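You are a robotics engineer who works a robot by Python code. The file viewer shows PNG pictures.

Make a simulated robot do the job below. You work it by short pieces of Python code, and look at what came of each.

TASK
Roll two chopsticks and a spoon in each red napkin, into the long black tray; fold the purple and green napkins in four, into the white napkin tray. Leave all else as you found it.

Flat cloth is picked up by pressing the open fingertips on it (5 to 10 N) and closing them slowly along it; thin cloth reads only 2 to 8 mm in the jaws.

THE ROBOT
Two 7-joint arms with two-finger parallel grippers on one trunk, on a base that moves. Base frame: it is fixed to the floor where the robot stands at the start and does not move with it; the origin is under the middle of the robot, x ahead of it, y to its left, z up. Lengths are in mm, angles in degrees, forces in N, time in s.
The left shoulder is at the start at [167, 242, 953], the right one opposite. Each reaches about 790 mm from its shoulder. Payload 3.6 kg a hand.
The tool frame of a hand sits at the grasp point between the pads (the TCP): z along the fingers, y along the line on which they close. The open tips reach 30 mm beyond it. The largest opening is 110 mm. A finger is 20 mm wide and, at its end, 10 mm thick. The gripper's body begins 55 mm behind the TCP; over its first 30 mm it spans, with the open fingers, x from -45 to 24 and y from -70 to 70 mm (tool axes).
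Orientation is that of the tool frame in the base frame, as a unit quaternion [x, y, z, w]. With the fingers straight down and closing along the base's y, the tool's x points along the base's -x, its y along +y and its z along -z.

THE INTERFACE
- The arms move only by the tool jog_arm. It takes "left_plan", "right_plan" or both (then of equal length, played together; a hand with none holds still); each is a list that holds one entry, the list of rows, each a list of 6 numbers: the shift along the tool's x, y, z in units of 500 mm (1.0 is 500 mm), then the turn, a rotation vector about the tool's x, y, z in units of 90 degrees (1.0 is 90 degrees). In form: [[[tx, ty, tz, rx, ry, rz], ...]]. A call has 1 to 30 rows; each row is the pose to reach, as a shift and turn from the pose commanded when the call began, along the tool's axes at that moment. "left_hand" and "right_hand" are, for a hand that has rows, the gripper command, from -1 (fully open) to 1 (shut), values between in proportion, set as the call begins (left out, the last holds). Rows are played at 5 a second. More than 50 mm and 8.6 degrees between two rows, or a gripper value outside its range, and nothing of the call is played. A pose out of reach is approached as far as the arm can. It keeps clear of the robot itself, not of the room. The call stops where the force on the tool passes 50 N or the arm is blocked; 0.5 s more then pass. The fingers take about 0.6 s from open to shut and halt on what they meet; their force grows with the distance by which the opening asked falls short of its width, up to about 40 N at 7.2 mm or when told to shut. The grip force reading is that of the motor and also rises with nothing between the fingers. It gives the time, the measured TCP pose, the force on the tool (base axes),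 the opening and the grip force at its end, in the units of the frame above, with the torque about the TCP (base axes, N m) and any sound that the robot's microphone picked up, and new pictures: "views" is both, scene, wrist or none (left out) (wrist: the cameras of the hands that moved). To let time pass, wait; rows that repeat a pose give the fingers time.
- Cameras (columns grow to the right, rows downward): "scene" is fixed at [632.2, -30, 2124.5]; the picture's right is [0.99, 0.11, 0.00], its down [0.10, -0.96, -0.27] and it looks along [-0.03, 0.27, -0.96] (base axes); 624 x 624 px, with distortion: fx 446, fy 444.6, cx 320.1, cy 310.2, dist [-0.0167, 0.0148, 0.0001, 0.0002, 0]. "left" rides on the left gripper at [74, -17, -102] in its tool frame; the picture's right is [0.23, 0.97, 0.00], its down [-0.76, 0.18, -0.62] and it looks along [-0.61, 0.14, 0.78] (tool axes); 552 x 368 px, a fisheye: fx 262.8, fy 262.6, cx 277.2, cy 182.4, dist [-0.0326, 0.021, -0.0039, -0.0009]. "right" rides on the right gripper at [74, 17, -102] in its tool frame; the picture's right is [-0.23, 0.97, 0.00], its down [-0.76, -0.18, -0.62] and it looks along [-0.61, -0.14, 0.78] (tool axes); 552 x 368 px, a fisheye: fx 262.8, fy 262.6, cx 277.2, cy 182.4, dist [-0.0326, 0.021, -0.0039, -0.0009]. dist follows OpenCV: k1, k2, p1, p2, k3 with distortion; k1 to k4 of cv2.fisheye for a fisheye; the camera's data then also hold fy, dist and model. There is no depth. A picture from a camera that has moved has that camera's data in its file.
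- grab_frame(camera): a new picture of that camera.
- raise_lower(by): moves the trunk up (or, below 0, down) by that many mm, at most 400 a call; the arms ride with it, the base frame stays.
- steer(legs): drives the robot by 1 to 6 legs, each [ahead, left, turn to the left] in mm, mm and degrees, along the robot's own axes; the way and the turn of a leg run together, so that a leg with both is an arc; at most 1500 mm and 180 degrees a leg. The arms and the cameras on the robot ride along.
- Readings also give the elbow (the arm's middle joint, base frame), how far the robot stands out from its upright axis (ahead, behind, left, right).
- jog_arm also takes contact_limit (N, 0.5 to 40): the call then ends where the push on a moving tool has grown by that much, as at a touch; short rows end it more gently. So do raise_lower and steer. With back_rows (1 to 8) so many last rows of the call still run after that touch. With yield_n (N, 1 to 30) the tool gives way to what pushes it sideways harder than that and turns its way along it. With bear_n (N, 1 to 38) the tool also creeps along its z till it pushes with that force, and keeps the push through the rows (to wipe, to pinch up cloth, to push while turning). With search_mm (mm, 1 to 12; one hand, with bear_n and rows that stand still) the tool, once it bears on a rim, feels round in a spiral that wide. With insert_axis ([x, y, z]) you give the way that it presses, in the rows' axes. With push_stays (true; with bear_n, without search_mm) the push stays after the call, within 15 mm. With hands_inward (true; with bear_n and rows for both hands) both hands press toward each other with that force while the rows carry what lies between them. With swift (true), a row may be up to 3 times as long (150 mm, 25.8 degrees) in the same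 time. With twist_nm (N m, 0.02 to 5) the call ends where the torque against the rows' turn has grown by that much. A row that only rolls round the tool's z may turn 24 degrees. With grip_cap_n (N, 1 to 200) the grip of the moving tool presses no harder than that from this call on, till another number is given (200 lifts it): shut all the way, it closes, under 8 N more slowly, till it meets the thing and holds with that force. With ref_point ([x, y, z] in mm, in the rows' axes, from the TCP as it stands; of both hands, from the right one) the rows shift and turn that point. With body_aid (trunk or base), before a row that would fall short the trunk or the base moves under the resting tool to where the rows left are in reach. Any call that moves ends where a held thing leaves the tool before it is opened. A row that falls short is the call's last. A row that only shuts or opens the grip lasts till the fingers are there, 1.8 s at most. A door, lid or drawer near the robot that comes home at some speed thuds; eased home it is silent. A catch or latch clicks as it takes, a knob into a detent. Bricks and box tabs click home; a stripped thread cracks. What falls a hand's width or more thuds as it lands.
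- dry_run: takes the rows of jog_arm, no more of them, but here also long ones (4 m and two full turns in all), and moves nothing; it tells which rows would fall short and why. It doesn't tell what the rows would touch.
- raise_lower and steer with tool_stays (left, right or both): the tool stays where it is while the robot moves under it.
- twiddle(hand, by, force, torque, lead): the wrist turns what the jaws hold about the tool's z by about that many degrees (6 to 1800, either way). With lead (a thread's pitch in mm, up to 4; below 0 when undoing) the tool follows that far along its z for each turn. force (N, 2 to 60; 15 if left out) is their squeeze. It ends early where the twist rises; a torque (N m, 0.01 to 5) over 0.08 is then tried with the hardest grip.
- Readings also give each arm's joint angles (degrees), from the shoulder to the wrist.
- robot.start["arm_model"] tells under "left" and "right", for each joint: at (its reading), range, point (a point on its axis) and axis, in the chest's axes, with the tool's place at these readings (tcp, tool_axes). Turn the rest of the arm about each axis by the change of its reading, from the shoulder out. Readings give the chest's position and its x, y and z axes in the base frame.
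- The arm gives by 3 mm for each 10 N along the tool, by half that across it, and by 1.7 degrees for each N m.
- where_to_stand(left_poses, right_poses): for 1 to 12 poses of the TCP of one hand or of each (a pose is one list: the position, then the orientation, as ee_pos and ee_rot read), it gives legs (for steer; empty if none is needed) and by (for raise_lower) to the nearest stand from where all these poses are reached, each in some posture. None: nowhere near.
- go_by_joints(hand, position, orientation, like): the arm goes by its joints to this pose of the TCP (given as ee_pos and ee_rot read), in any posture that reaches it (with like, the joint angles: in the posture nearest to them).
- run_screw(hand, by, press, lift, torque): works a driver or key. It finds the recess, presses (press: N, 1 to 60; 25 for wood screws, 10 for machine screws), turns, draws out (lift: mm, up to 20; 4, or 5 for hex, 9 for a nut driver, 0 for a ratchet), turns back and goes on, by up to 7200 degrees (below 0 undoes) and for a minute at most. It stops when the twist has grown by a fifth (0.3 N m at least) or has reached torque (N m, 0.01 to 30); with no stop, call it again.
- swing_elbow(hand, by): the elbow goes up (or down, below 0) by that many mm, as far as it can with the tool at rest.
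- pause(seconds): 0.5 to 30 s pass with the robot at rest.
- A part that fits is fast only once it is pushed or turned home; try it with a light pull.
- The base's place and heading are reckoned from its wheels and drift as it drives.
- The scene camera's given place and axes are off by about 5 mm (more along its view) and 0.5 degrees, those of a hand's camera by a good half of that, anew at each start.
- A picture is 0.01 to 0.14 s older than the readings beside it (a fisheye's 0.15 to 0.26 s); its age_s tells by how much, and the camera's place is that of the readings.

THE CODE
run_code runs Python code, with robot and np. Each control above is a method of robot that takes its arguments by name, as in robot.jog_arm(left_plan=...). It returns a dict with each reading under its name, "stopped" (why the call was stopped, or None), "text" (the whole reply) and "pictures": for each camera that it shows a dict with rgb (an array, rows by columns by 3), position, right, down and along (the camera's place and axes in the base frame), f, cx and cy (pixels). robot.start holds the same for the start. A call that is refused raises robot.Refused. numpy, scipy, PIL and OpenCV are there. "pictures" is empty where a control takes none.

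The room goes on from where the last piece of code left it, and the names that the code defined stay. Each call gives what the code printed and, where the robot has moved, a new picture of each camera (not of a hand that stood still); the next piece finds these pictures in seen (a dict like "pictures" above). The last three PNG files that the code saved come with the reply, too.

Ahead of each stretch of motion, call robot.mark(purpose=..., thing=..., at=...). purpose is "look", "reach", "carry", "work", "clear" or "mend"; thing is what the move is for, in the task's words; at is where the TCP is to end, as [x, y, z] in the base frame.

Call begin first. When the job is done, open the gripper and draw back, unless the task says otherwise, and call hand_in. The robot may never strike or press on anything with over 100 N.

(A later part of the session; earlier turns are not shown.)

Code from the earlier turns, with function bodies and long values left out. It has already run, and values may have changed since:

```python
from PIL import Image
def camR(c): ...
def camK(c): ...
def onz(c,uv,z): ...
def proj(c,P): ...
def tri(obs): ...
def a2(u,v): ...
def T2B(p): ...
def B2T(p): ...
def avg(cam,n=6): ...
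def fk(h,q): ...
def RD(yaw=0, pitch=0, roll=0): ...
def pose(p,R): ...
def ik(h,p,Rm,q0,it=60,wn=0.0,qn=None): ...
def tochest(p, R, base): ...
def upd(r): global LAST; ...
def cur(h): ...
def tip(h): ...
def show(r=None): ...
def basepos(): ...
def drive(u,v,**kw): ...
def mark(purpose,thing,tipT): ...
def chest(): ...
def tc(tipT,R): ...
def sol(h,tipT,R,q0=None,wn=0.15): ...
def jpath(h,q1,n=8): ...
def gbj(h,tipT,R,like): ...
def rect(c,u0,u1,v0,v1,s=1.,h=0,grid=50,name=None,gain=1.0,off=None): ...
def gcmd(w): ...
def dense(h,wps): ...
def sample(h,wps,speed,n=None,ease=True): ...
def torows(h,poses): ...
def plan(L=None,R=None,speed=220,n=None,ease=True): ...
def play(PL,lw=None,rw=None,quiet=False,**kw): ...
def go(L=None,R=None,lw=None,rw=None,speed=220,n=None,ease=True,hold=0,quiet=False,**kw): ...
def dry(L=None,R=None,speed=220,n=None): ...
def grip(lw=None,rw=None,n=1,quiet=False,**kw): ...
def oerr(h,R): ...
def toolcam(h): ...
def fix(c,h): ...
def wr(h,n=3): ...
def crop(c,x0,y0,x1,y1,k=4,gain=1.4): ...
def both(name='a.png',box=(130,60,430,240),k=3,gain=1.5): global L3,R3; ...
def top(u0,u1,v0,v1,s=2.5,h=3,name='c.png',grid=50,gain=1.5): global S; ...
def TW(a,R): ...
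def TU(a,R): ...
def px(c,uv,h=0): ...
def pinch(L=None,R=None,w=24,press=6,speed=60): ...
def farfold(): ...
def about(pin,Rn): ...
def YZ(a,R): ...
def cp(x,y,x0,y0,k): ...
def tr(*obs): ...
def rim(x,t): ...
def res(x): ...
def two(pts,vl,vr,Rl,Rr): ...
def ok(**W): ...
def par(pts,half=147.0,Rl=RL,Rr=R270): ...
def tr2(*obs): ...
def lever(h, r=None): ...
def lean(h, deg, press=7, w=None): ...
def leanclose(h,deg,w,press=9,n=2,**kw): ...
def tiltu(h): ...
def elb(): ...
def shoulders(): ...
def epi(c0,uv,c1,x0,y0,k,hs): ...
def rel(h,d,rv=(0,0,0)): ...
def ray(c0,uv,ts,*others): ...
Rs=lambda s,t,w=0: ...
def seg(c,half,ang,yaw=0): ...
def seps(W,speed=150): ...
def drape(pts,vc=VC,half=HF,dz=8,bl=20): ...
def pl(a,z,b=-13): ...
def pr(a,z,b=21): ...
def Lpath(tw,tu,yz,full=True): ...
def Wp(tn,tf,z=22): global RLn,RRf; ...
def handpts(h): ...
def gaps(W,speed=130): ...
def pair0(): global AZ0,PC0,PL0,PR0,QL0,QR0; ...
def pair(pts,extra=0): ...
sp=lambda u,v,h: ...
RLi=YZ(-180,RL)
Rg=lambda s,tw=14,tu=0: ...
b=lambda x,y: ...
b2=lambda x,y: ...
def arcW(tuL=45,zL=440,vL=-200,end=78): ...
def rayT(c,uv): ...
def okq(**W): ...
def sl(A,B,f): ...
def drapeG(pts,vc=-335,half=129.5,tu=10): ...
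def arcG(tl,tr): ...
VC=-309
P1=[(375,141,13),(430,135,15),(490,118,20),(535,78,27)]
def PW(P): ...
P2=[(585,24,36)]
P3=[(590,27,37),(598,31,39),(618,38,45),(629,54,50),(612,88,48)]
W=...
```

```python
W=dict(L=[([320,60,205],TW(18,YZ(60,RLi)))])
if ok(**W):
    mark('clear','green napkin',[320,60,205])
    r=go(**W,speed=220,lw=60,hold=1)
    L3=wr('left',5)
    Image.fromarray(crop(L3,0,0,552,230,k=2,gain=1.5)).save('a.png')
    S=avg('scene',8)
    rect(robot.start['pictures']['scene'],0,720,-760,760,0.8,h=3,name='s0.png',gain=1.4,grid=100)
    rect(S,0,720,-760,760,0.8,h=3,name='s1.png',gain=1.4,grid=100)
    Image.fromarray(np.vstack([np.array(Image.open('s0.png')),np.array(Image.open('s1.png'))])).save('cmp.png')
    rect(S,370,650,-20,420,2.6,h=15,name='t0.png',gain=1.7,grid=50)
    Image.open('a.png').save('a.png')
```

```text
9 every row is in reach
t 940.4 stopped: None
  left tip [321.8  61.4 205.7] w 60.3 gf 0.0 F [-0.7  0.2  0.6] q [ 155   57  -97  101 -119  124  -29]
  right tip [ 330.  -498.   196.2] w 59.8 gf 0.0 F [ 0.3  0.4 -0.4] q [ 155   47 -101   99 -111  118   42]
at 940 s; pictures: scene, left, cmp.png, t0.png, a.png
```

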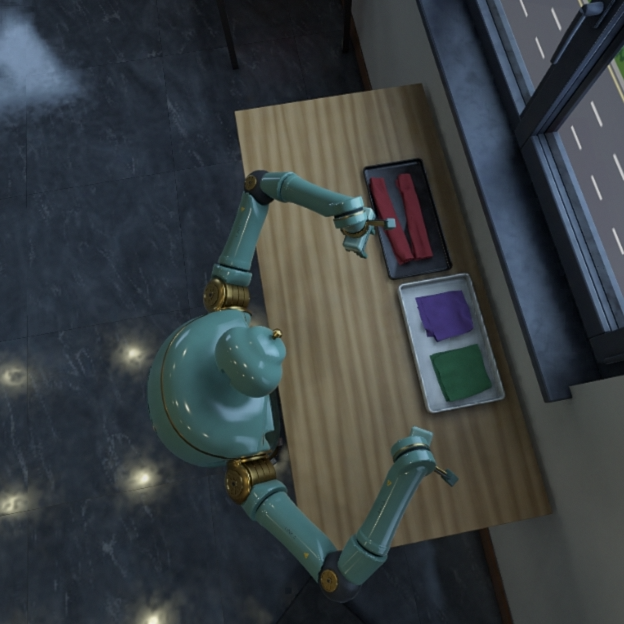

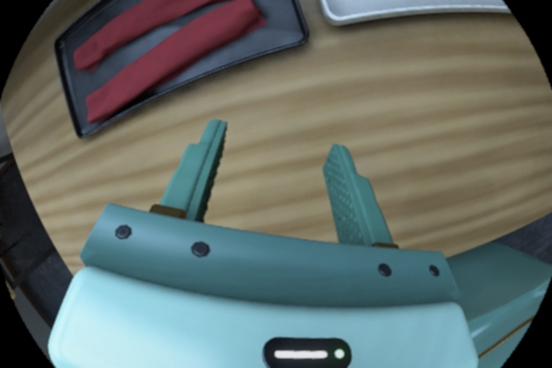

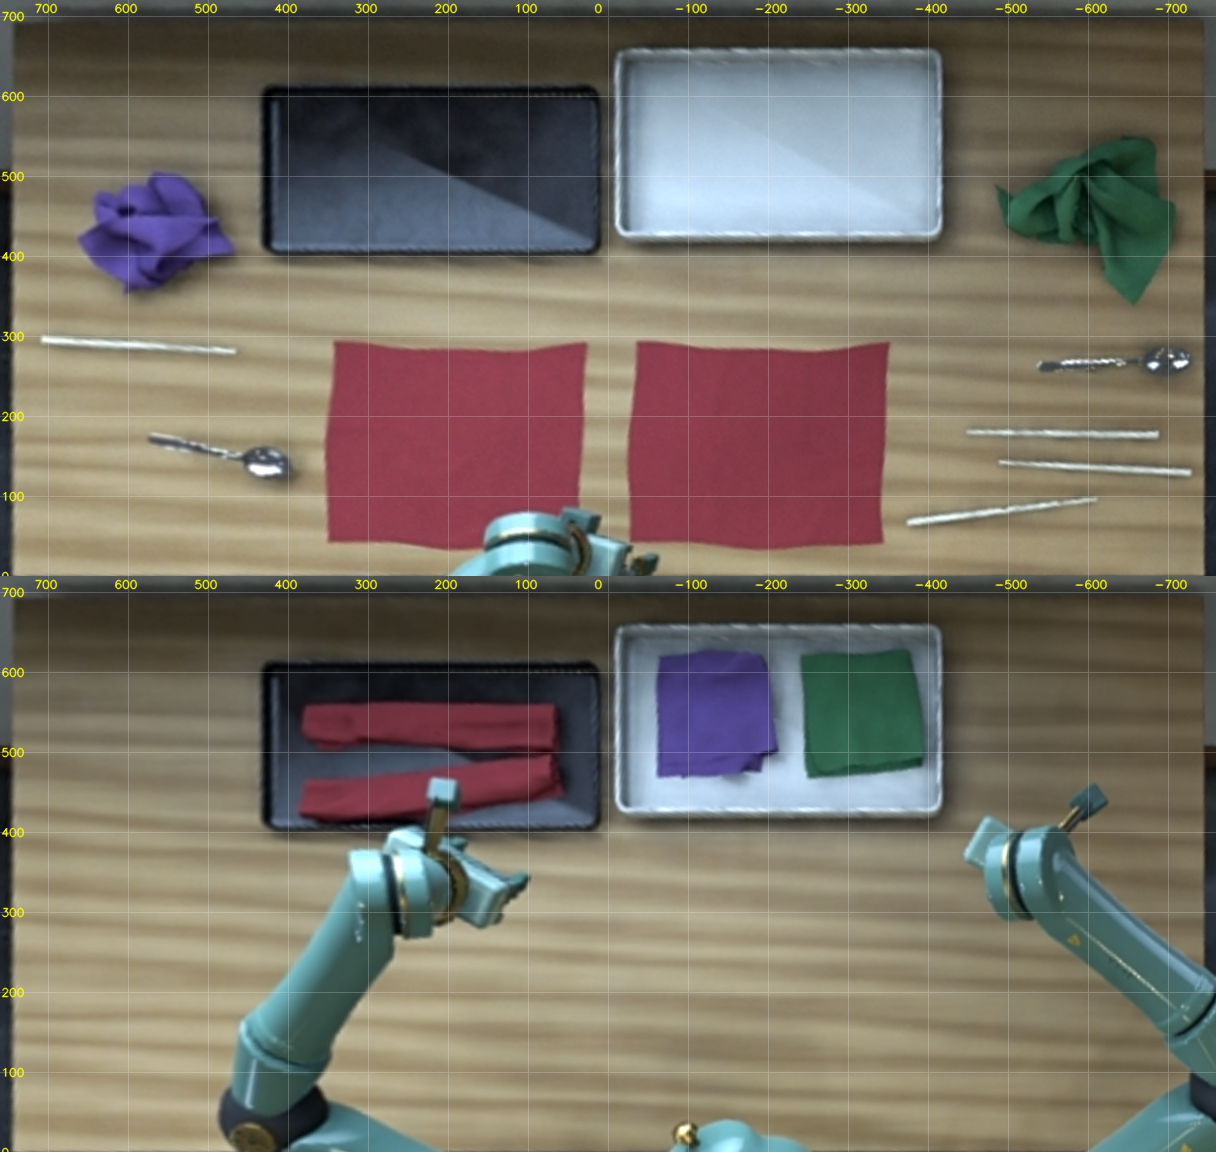

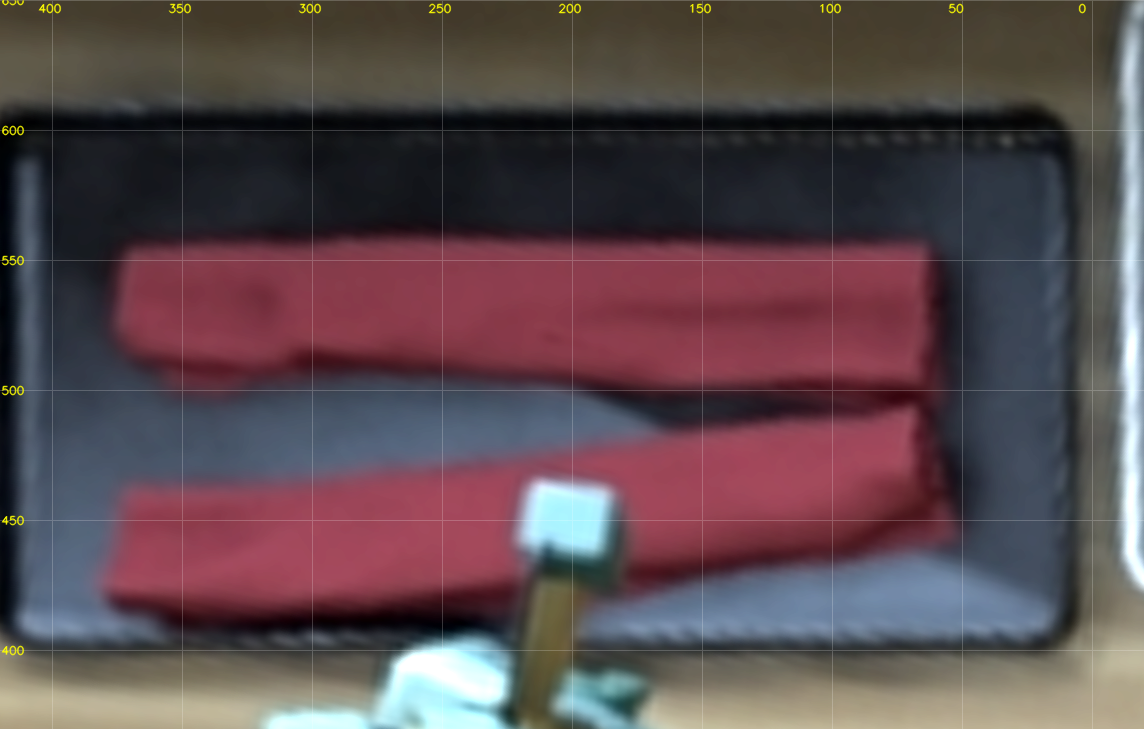

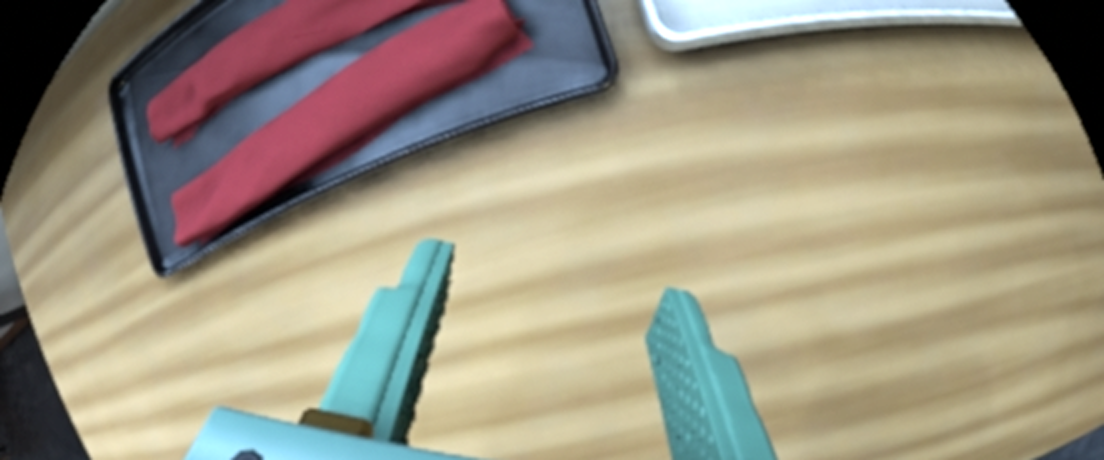

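Request:
hand_in()

```text
Handed in.
```

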